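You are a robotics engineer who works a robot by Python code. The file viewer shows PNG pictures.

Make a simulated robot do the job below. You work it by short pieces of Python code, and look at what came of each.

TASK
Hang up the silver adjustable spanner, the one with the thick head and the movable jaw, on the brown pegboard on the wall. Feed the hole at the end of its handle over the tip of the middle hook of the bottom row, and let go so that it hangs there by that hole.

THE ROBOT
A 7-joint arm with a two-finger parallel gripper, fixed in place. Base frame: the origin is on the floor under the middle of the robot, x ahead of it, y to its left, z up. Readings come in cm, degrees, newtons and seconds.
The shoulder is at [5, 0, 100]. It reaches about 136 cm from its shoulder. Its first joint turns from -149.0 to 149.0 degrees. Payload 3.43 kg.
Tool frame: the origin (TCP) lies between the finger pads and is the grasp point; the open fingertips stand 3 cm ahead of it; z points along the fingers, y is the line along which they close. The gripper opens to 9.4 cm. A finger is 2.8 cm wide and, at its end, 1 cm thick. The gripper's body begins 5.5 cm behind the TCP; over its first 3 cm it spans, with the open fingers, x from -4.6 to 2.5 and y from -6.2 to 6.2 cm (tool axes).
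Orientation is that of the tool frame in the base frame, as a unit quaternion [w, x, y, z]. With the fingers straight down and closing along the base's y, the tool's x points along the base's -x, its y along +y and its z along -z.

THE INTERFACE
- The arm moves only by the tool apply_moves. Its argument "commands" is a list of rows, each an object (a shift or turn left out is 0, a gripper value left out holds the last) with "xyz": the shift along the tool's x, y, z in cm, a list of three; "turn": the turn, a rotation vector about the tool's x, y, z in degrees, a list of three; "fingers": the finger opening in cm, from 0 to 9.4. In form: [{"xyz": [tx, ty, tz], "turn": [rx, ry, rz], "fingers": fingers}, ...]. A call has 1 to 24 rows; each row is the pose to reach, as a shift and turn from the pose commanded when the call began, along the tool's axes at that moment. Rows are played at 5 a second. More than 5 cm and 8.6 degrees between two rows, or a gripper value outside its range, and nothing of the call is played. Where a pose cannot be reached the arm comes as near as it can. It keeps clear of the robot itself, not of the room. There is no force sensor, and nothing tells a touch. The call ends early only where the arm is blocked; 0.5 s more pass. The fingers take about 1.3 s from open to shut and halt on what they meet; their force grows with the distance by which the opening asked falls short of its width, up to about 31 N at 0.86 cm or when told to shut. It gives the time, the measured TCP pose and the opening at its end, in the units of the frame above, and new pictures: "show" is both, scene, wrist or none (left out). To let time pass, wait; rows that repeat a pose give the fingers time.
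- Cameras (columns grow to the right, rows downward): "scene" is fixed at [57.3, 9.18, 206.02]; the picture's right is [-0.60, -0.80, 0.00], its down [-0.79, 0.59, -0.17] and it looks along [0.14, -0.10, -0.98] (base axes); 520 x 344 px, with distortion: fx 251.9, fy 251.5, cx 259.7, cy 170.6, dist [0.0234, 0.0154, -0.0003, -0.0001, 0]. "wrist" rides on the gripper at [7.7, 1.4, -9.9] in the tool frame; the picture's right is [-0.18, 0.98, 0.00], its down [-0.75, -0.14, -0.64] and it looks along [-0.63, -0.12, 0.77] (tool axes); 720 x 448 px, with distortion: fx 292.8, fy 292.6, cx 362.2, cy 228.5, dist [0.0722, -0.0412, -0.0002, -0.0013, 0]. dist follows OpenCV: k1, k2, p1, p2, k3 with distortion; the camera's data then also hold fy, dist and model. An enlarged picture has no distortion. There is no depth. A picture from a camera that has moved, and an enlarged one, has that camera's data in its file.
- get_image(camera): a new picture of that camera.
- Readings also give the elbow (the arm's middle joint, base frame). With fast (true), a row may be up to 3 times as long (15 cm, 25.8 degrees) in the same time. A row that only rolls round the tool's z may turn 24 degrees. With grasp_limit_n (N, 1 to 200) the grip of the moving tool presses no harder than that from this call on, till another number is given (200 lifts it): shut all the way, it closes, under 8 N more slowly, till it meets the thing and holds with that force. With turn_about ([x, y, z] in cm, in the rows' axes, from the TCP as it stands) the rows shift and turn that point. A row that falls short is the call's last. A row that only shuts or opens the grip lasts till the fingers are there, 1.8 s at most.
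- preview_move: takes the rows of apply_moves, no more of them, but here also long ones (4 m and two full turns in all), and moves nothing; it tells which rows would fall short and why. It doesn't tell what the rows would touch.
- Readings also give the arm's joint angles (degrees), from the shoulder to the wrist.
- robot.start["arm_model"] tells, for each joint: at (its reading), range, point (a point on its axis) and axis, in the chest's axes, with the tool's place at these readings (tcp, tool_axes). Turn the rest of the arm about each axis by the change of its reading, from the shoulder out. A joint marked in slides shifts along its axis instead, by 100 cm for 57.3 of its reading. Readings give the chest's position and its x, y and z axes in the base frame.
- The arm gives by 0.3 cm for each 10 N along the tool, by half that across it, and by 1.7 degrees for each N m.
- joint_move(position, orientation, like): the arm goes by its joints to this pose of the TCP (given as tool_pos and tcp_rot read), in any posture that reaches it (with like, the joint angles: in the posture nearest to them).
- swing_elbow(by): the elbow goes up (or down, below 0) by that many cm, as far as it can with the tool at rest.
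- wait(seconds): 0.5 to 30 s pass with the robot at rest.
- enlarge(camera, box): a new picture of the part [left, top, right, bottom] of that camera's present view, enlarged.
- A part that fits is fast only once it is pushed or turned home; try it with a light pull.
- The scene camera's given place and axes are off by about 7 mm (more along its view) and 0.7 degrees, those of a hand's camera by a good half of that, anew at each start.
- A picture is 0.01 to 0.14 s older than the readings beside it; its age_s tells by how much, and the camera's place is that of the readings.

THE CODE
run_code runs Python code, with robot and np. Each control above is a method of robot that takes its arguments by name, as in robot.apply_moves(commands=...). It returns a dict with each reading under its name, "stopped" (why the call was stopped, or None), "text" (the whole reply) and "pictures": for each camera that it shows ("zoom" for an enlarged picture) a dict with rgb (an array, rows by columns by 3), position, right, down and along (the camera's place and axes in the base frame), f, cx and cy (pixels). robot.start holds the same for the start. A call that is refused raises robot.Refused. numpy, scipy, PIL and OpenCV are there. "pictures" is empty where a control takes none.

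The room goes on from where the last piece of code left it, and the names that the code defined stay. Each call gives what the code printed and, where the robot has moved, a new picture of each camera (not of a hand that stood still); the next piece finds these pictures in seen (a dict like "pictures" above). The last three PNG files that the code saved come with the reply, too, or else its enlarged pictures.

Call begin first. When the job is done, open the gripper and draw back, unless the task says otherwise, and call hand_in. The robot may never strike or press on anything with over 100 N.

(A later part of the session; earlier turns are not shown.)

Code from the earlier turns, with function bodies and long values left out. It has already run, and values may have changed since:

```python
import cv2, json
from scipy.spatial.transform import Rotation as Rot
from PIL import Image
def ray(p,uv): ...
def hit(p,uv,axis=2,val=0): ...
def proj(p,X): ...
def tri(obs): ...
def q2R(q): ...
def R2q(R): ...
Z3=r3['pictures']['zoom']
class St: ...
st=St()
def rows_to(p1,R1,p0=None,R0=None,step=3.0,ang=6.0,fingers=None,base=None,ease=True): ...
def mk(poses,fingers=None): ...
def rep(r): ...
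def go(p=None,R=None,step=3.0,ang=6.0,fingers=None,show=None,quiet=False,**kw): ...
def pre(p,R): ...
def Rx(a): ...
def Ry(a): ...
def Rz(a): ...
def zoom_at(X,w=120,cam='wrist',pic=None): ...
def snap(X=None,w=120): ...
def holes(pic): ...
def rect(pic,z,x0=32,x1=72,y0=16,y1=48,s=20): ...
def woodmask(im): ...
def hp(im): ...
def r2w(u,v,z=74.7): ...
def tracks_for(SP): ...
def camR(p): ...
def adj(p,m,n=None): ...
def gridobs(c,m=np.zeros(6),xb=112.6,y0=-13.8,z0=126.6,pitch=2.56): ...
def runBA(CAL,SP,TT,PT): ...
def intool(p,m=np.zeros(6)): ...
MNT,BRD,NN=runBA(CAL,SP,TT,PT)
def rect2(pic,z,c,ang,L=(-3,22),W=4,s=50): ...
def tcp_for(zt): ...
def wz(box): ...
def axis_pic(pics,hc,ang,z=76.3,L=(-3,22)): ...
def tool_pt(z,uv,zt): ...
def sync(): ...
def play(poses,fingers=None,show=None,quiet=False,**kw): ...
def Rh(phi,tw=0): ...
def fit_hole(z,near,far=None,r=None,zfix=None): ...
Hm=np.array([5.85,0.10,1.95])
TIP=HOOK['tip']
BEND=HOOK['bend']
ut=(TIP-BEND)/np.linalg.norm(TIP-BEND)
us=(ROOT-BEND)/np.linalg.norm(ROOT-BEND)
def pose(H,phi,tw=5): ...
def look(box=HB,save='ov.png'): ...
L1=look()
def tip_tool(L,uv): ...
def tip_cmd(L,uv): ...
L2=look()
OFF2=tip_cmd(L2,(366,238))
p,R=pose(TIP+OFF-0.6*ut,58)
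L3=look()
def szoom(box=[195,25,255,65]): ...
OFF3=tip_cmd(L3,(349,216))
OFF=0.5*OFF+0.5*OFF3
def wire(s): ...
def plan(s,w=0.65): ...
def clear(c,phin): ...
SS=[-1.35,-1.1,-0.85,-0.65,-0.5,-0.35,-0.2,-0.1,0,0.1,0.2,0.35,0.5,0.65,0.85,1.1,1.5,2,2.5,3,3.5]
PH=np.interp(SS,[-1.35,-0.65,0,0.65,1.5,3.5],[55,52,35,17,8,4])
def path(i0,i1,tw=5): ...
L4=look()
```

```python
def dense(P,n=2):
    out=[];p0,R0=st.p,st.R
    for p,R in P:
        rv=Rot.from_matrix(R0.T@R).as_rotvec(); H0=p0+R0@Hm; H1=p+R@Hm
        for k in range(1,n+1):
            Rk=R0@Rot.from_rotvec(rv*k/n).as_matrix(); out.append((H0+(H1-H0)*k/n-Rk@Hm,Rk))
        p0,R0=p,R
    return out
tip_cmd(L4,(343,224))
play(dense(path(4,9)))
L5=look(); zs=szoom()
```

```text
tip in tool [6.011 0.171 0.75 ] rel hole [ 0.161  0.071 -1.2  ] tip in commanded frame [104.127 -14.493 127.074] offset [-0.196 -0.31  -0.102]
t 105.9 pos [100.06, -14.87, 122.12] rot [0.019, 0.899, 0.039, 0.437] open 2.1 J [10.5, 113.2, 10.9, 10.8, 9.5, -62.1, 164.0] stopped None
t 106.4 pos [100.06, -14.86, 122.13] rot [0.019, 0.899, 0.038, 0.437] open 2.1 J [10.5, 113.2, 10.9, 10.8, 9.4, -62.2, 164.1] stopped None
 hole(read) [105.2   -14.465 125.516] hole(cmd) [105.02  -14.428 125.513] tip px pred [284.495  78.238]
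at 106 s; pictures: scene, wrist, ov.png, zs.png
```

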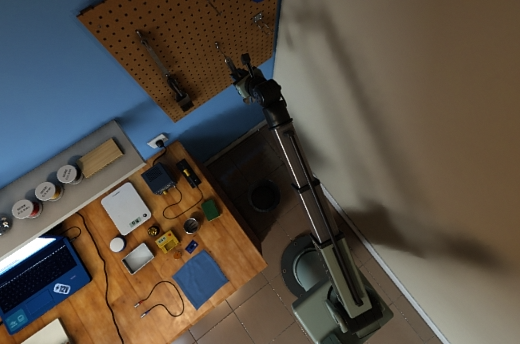

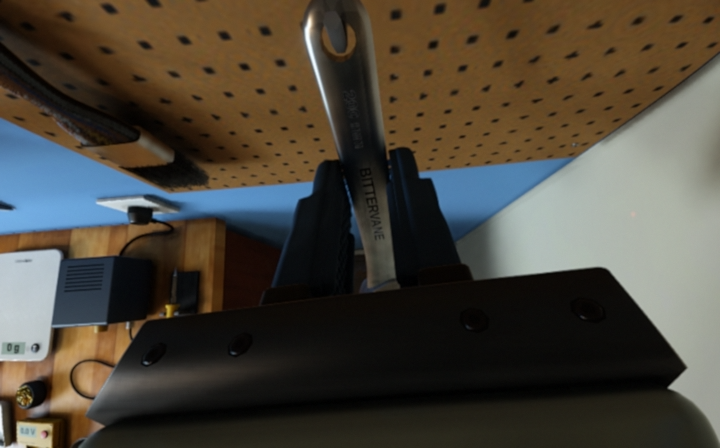

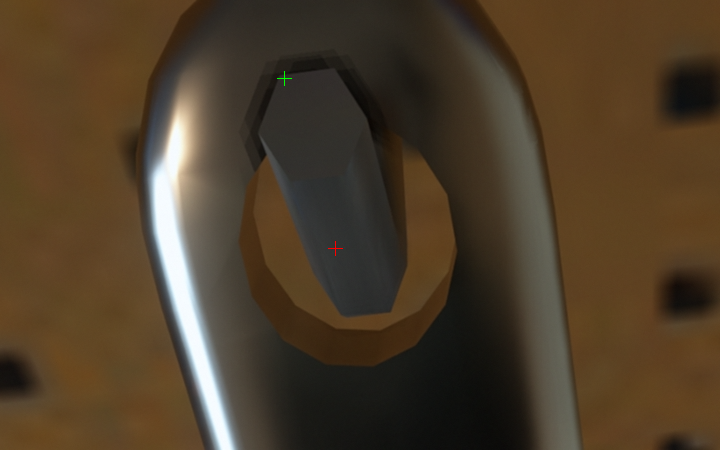

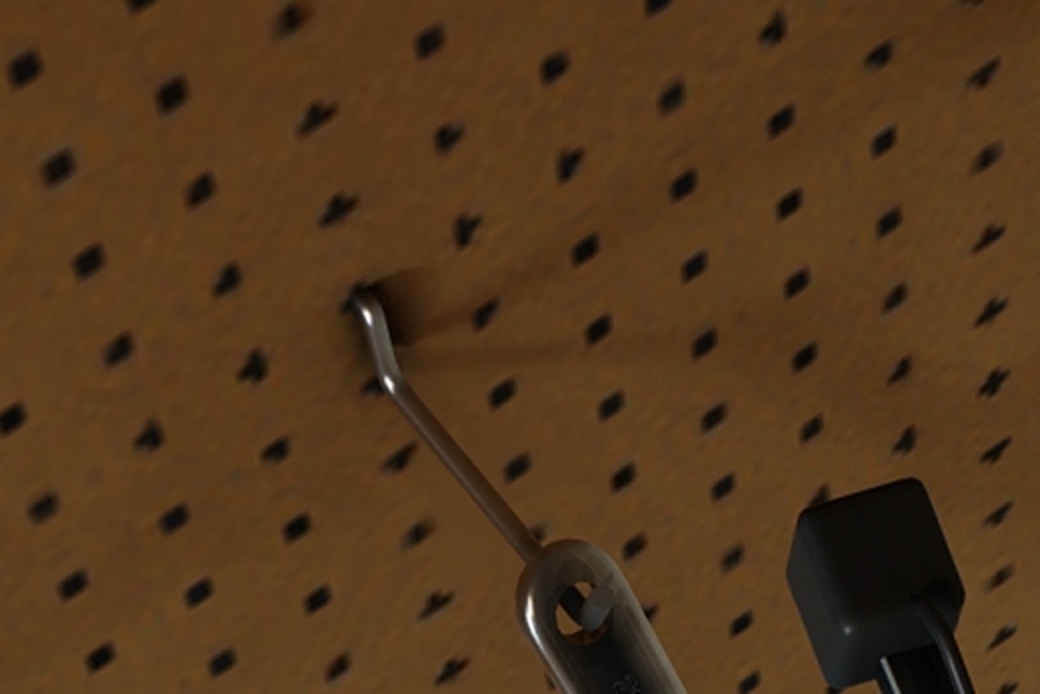

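```python
O5=tip_cmd(L5,(313,123))
OFF=0.6*OFF+0.4*O5
play(dense(path(9,15)))
L6=look(); zs=szoom()
```

```text
tip in tool [6.472 0.17  0.334] rel hole [ 0.622  0.07  -1.616] tip in commanded frame [104.132 -14.444 127.001] offset [-0.191 -0.261 -0.175]
t 109.0 pos [102.23, -14.75, 120.33] rot [0.025, 0.808, 0.037, 0.588] open 2.1 J [10.7, 108.4, 9.7, 9.6, 16.9, -37.8, 158.1] stopped None
t 109.5 pos [102.21, -14.76, 120.34] rot [0.025, 0.808, 0.037, 0.588] open 2.1 J [10.7, 108.4, 9.7, 9.6, 16.9, -37.8, 158.1] stopped None
 hole(read) [105.86  -14.332 125.293] hole(cmd) [105.781 -14.418 125.279] tip px pred [240.702 -54.741]
at 109 s; pictures: scene, wrist, ov.png, zs.png
```

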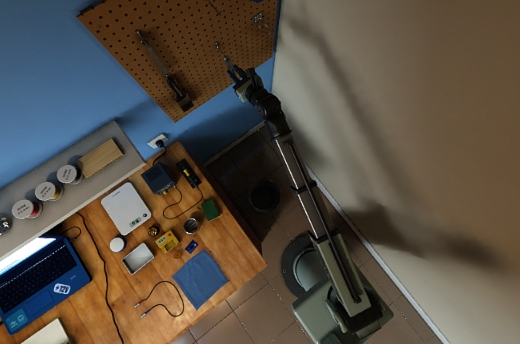

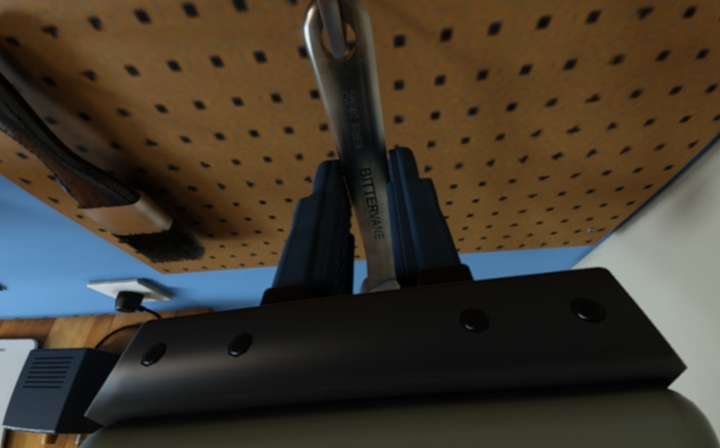

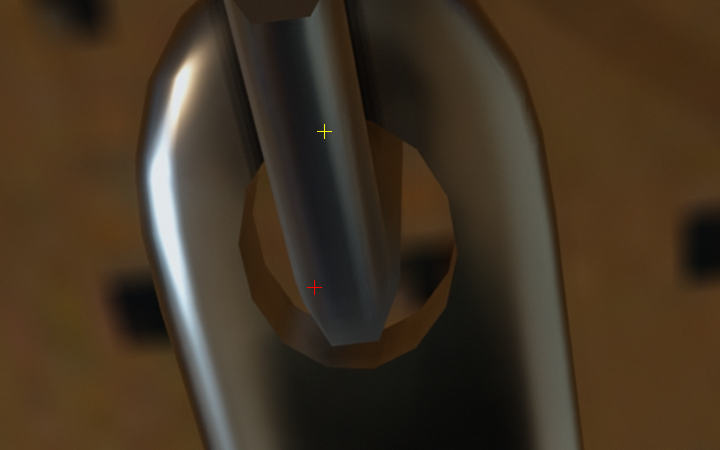

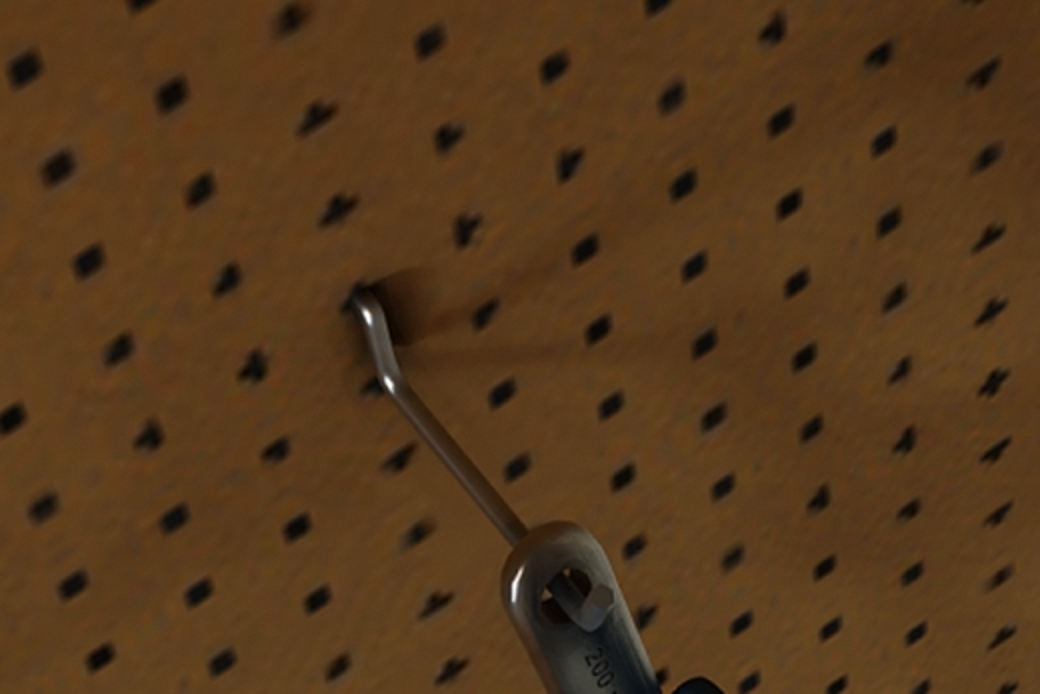

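```python
OFF=OFF+np.array([0,0,-0.04])
P=[pose(plan(s)[0]+OFF,ph+3.5,tw) for s,ph,tw in zip([1.1,1.5,2,2.5,3,3.5,4.0],[12,9,7,5,3.5,2,1],[5,4.5,4,3,2,1,0])]
print(robot.preview_move(commands=mk(P))['text'])
play(dense(P))
L7=look(); zs=szoom()
```

```text
every row is in reach
t 112.6 pos [106.69, -14.15, 119.47] rot [0.002, 0.734, 0.002, 0.679] open 2.1 J [9.9, 104.2, 10.2, 10.1, 28.2, -21.0, 152.4] stopped None
t 113.1 pos [106.67, -14.14, 119.46] rot [0.002, 0.735, 0.002, 0.679] open 2.1 J [9.9, 104.2, 10.2, 10.1, 28.2, -21.0, 152.4] stopped None
 hole(read) [109.077 -14.207 125.138] hole(cmd) [108.925 -14.409 125.051] tip px pred [  70.547 -214.209]
at 113 s; pictures: scene, wrist, ov.png, zs.png
```

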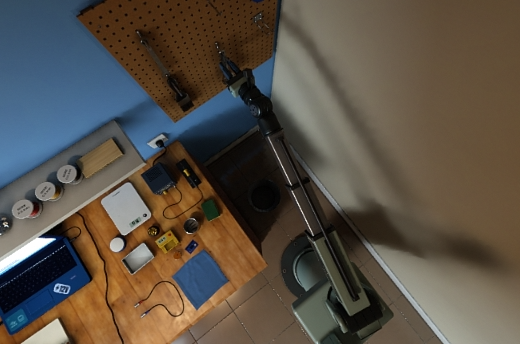

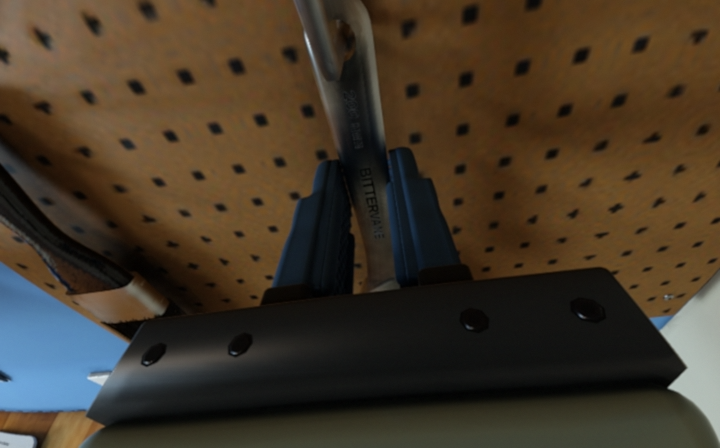

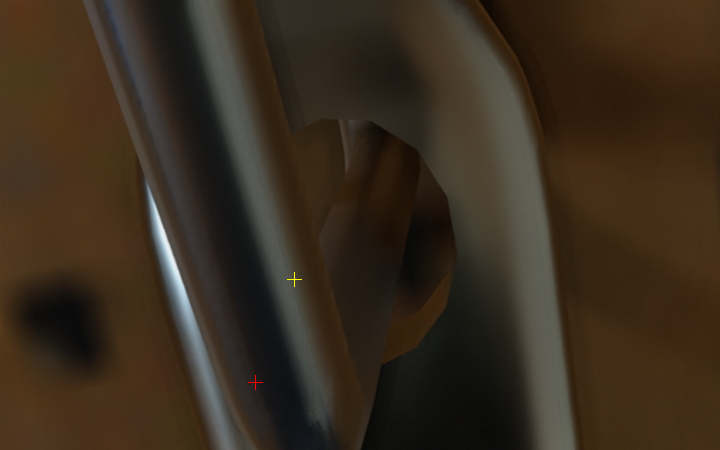

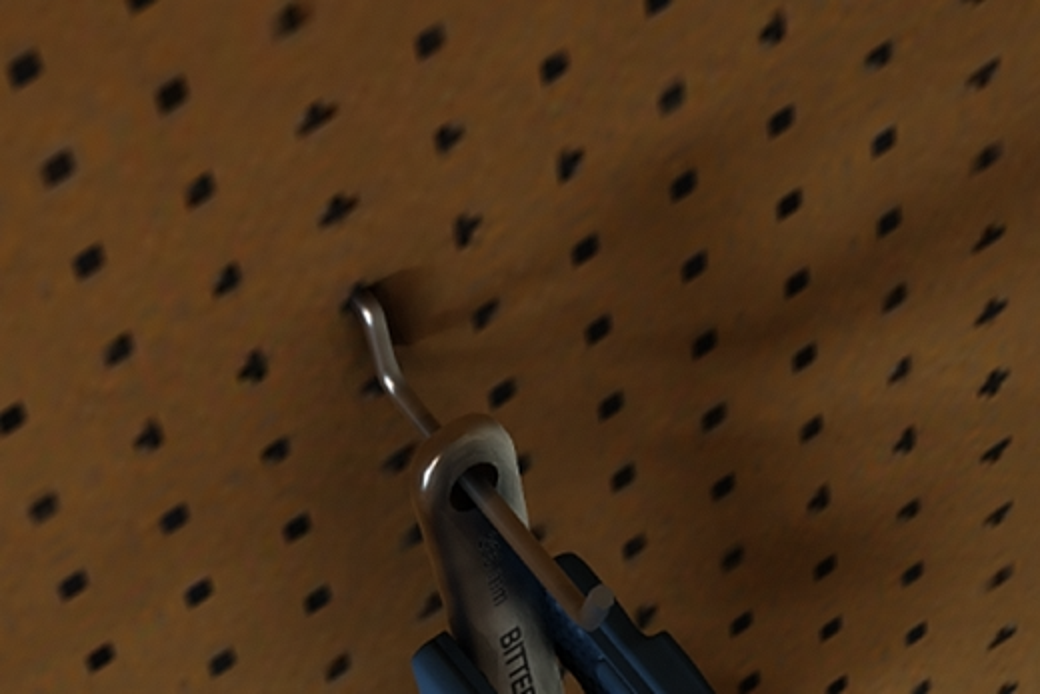

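```python
go(st.p+[0,0,-0.33],step=0.11)
L8=look()
for o in (1.8,2.3,2.8,3.6,5.0):
    play([(st.p,st.R)]*2,fingers=o)
robot.wait(seconds=1.5)
zs=szoom()
```

```text
t 113.9 pos [106.63, -14.18, 119.13] rot [0.003, 0.735, 0.001, 0.678] open 2.1 J [9.9, 104.0, 10.2, 10.1, 28.4, -20.8, 152.1] stopped None
t 114.4 pos [106.64, -14.18, 119.13] rot [0.003, 0.734, 0.001, 0.679] open 2.1 J [9.9, 104.0, 10.2, 10.1, 28.4, -20.8, 152.1] stopped None
 hole(read) [109.039 -14.254 124.811] hole(cmd) [108.925 -14.409 124.721] tip px pred [  54.55  -334.446]
t 114.9 pos [106.63, -14.19, 119.13] rot [0.003, 0.734, 0.0, 0.679] open 2.14 J [9.9, 104.0, 10.2, 10.1, 28.4, -20.9, 152.1] stopped None
t 115.8 pos [106.63, -14.19, 119.14] rot [0.003, 0.734, 0.0, 0.679] open 2.31 J [9.9, 104.0, 10.2, 10.1, 28.4, -20.8, 152.1] stopped None
t 116.6 pos [106.63, -14.18, 119.15] rot [0.001, 0.736, 0.0, 0.677] open 2.82 J [9.9, 104.1, 10.2, 10.1, 28.1, -21.1, 152.6] stopped None
t 117.6 pos [106.63, -14.18, 119.14] rot [0.001, 0.736, 0.001, 0.677] open 3.65 J [9.9, 104.1, 10.2, 10.1, 28.1, -21.1, 152.6] stopped None
t 118.6 pos [106.63, -14.18, 119.14] rot [0.001, 0.736, 0.001, 0.677] open 5.01 J [9.9, 104.1, 10.2, 10.1, 28.1, -21.1, 152.6] stopped None
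at 120 s; pictures: scene, wrist, ov.png, zs.png
```

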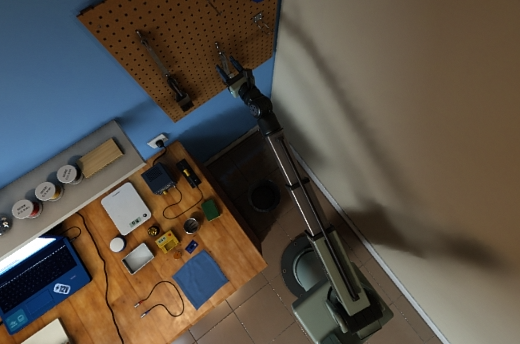

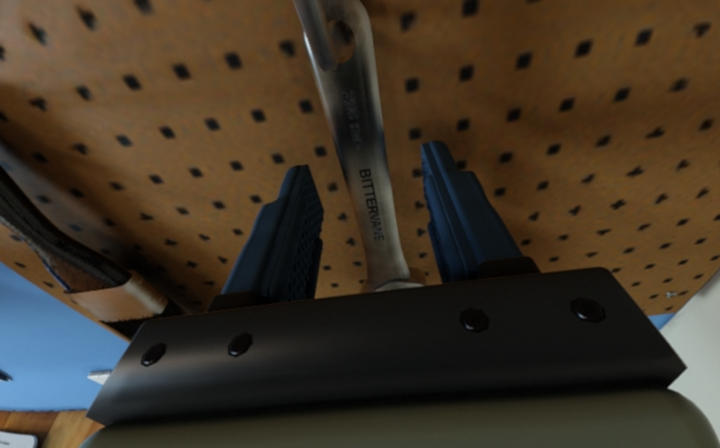

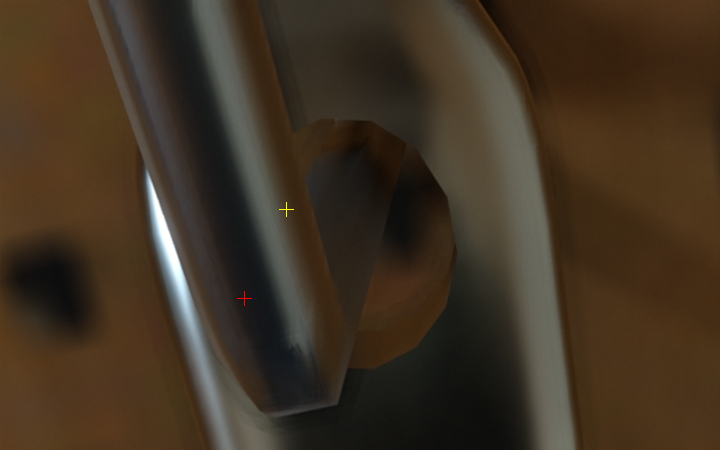

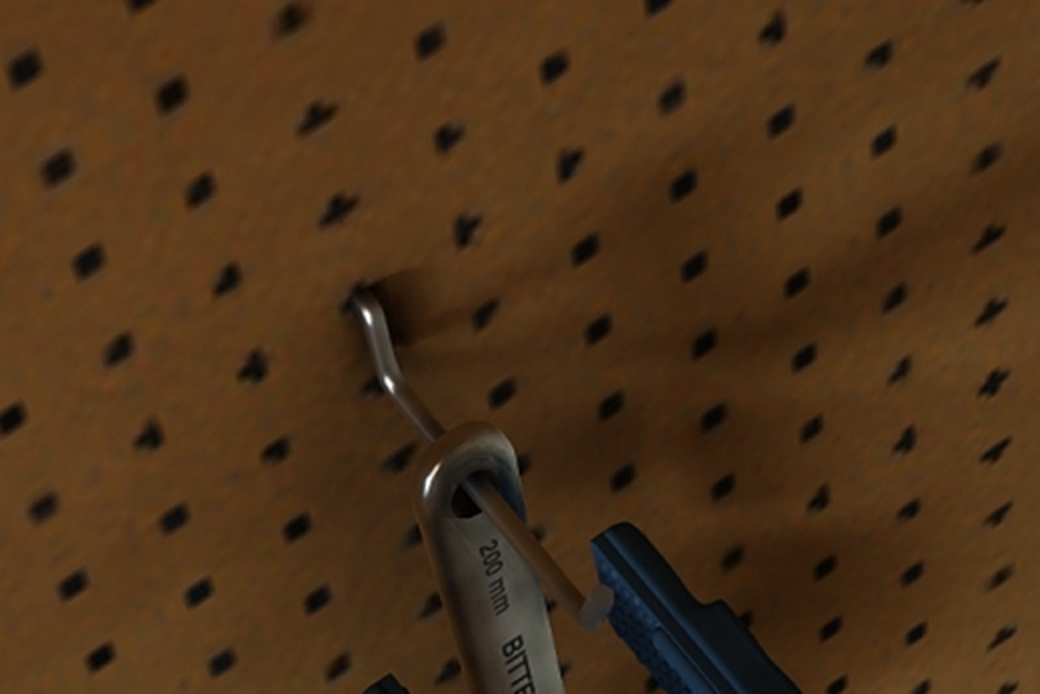

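```python
go(st.p+[-6,0,0],step=1.0,fingers=7.0)
go(st.p+[-12,0,2],step=2.0,fingers=9.4)
go([86,-20,127],Rz(12)@Rh(5,3),step=2,ang=3)
robot.wait(seconds=3)
fa=robot.enlarge(camera='scene',box=[180,20,270,100])['pictures']['zoom']
robot.wait(seconds=5)
fb=robot.enlarge(camera='scene',box=[180,20,270,100])['pictures']['zoom']
print('change',np.abs(cv2.GaussianBlur(fa['rgb'],(0,0),1.5).astype(int)-cv2.GaussianBlur(fb['rgb'],(0,0),1.5)).max())
fw=zoom_at([109,-14.2,117],w=400)
fs=robot.enlarge(camera='scene',box=[60,120,290,344])['pictures']['zoom']
Image.fromarray(fb['rgb']).resize((1040,694),Image.BICUBIC).save('f1.png')
Image.fromarray(fw['rgb']).save('f2.png')
Image.fromarray(np.hstack([Z3['rgb'],fs['rgb']])).save('f3.png')
```

```text
t 121.7 pos [100.79, -14.29, 119.13] rot [0.001, 0.736, 0.0, 0.677] open 7.02 J [10.6, 105.0, 8.6, 8.5, 28.7, -22.3, 152.2] stopped None
t 123.6 pos [88.59, -14.14, 121.07] rot [0.001, 0.736, 0.0, 0.677] open 9.39 J [12.6, 109.3, 5.5, 5.4, 28.4, -26.9, 153.2] stopped None
t 125.0 pos [86.05, -19.83, 127.03] rot [-0.051, 0.731, 0.098, 0.674] open 9.39 J [21.3, 113.6, 6.4, 6.3, 53.0, -43.2, 129.5] stopped None
change 5
at 133 s; pictures: scene, wrist, f1.png, f2.png, f3.png
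```

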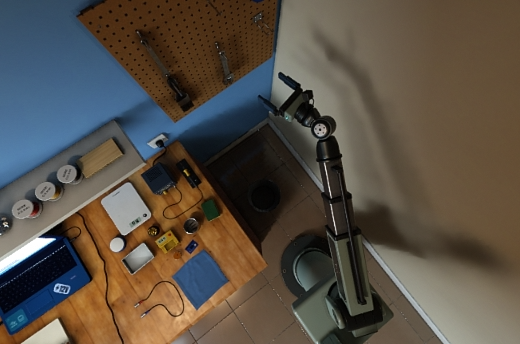

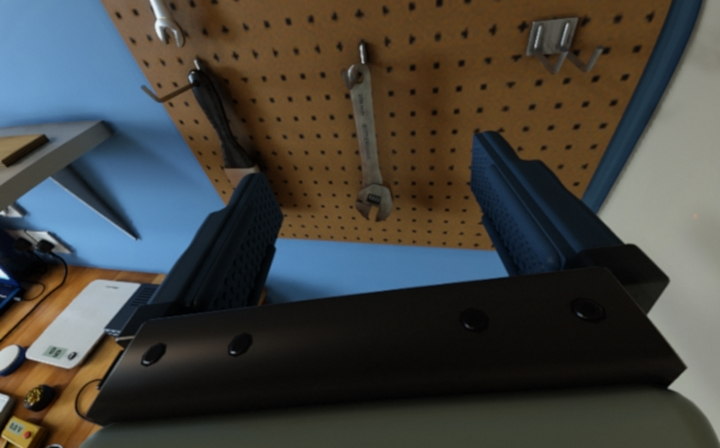

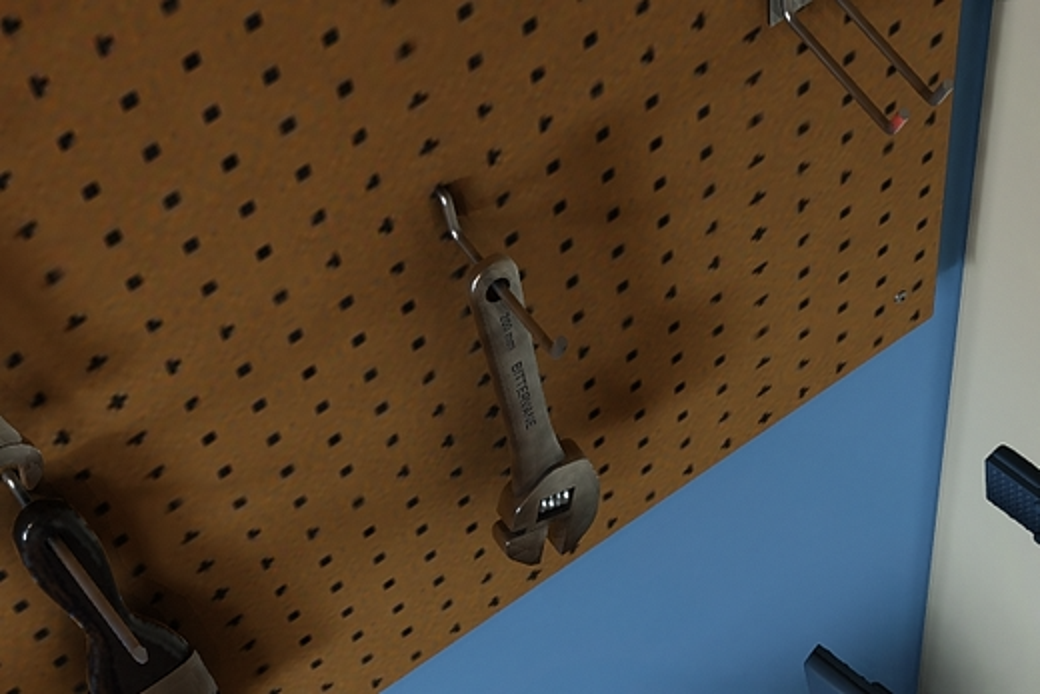

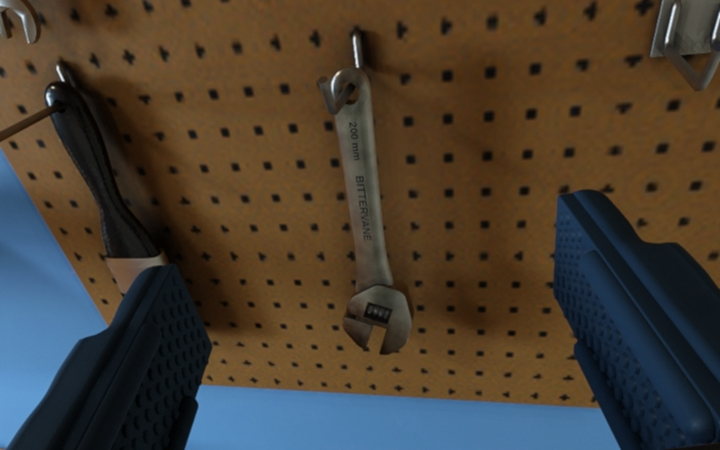

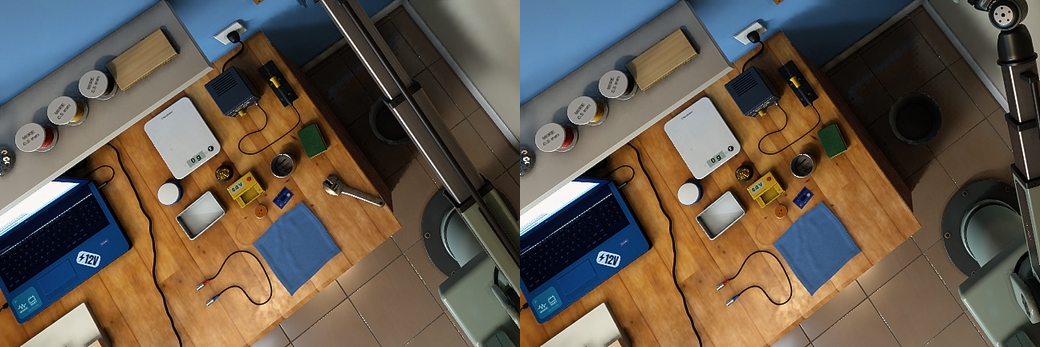

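Request:
hand_in()

```text
Handed in.
```

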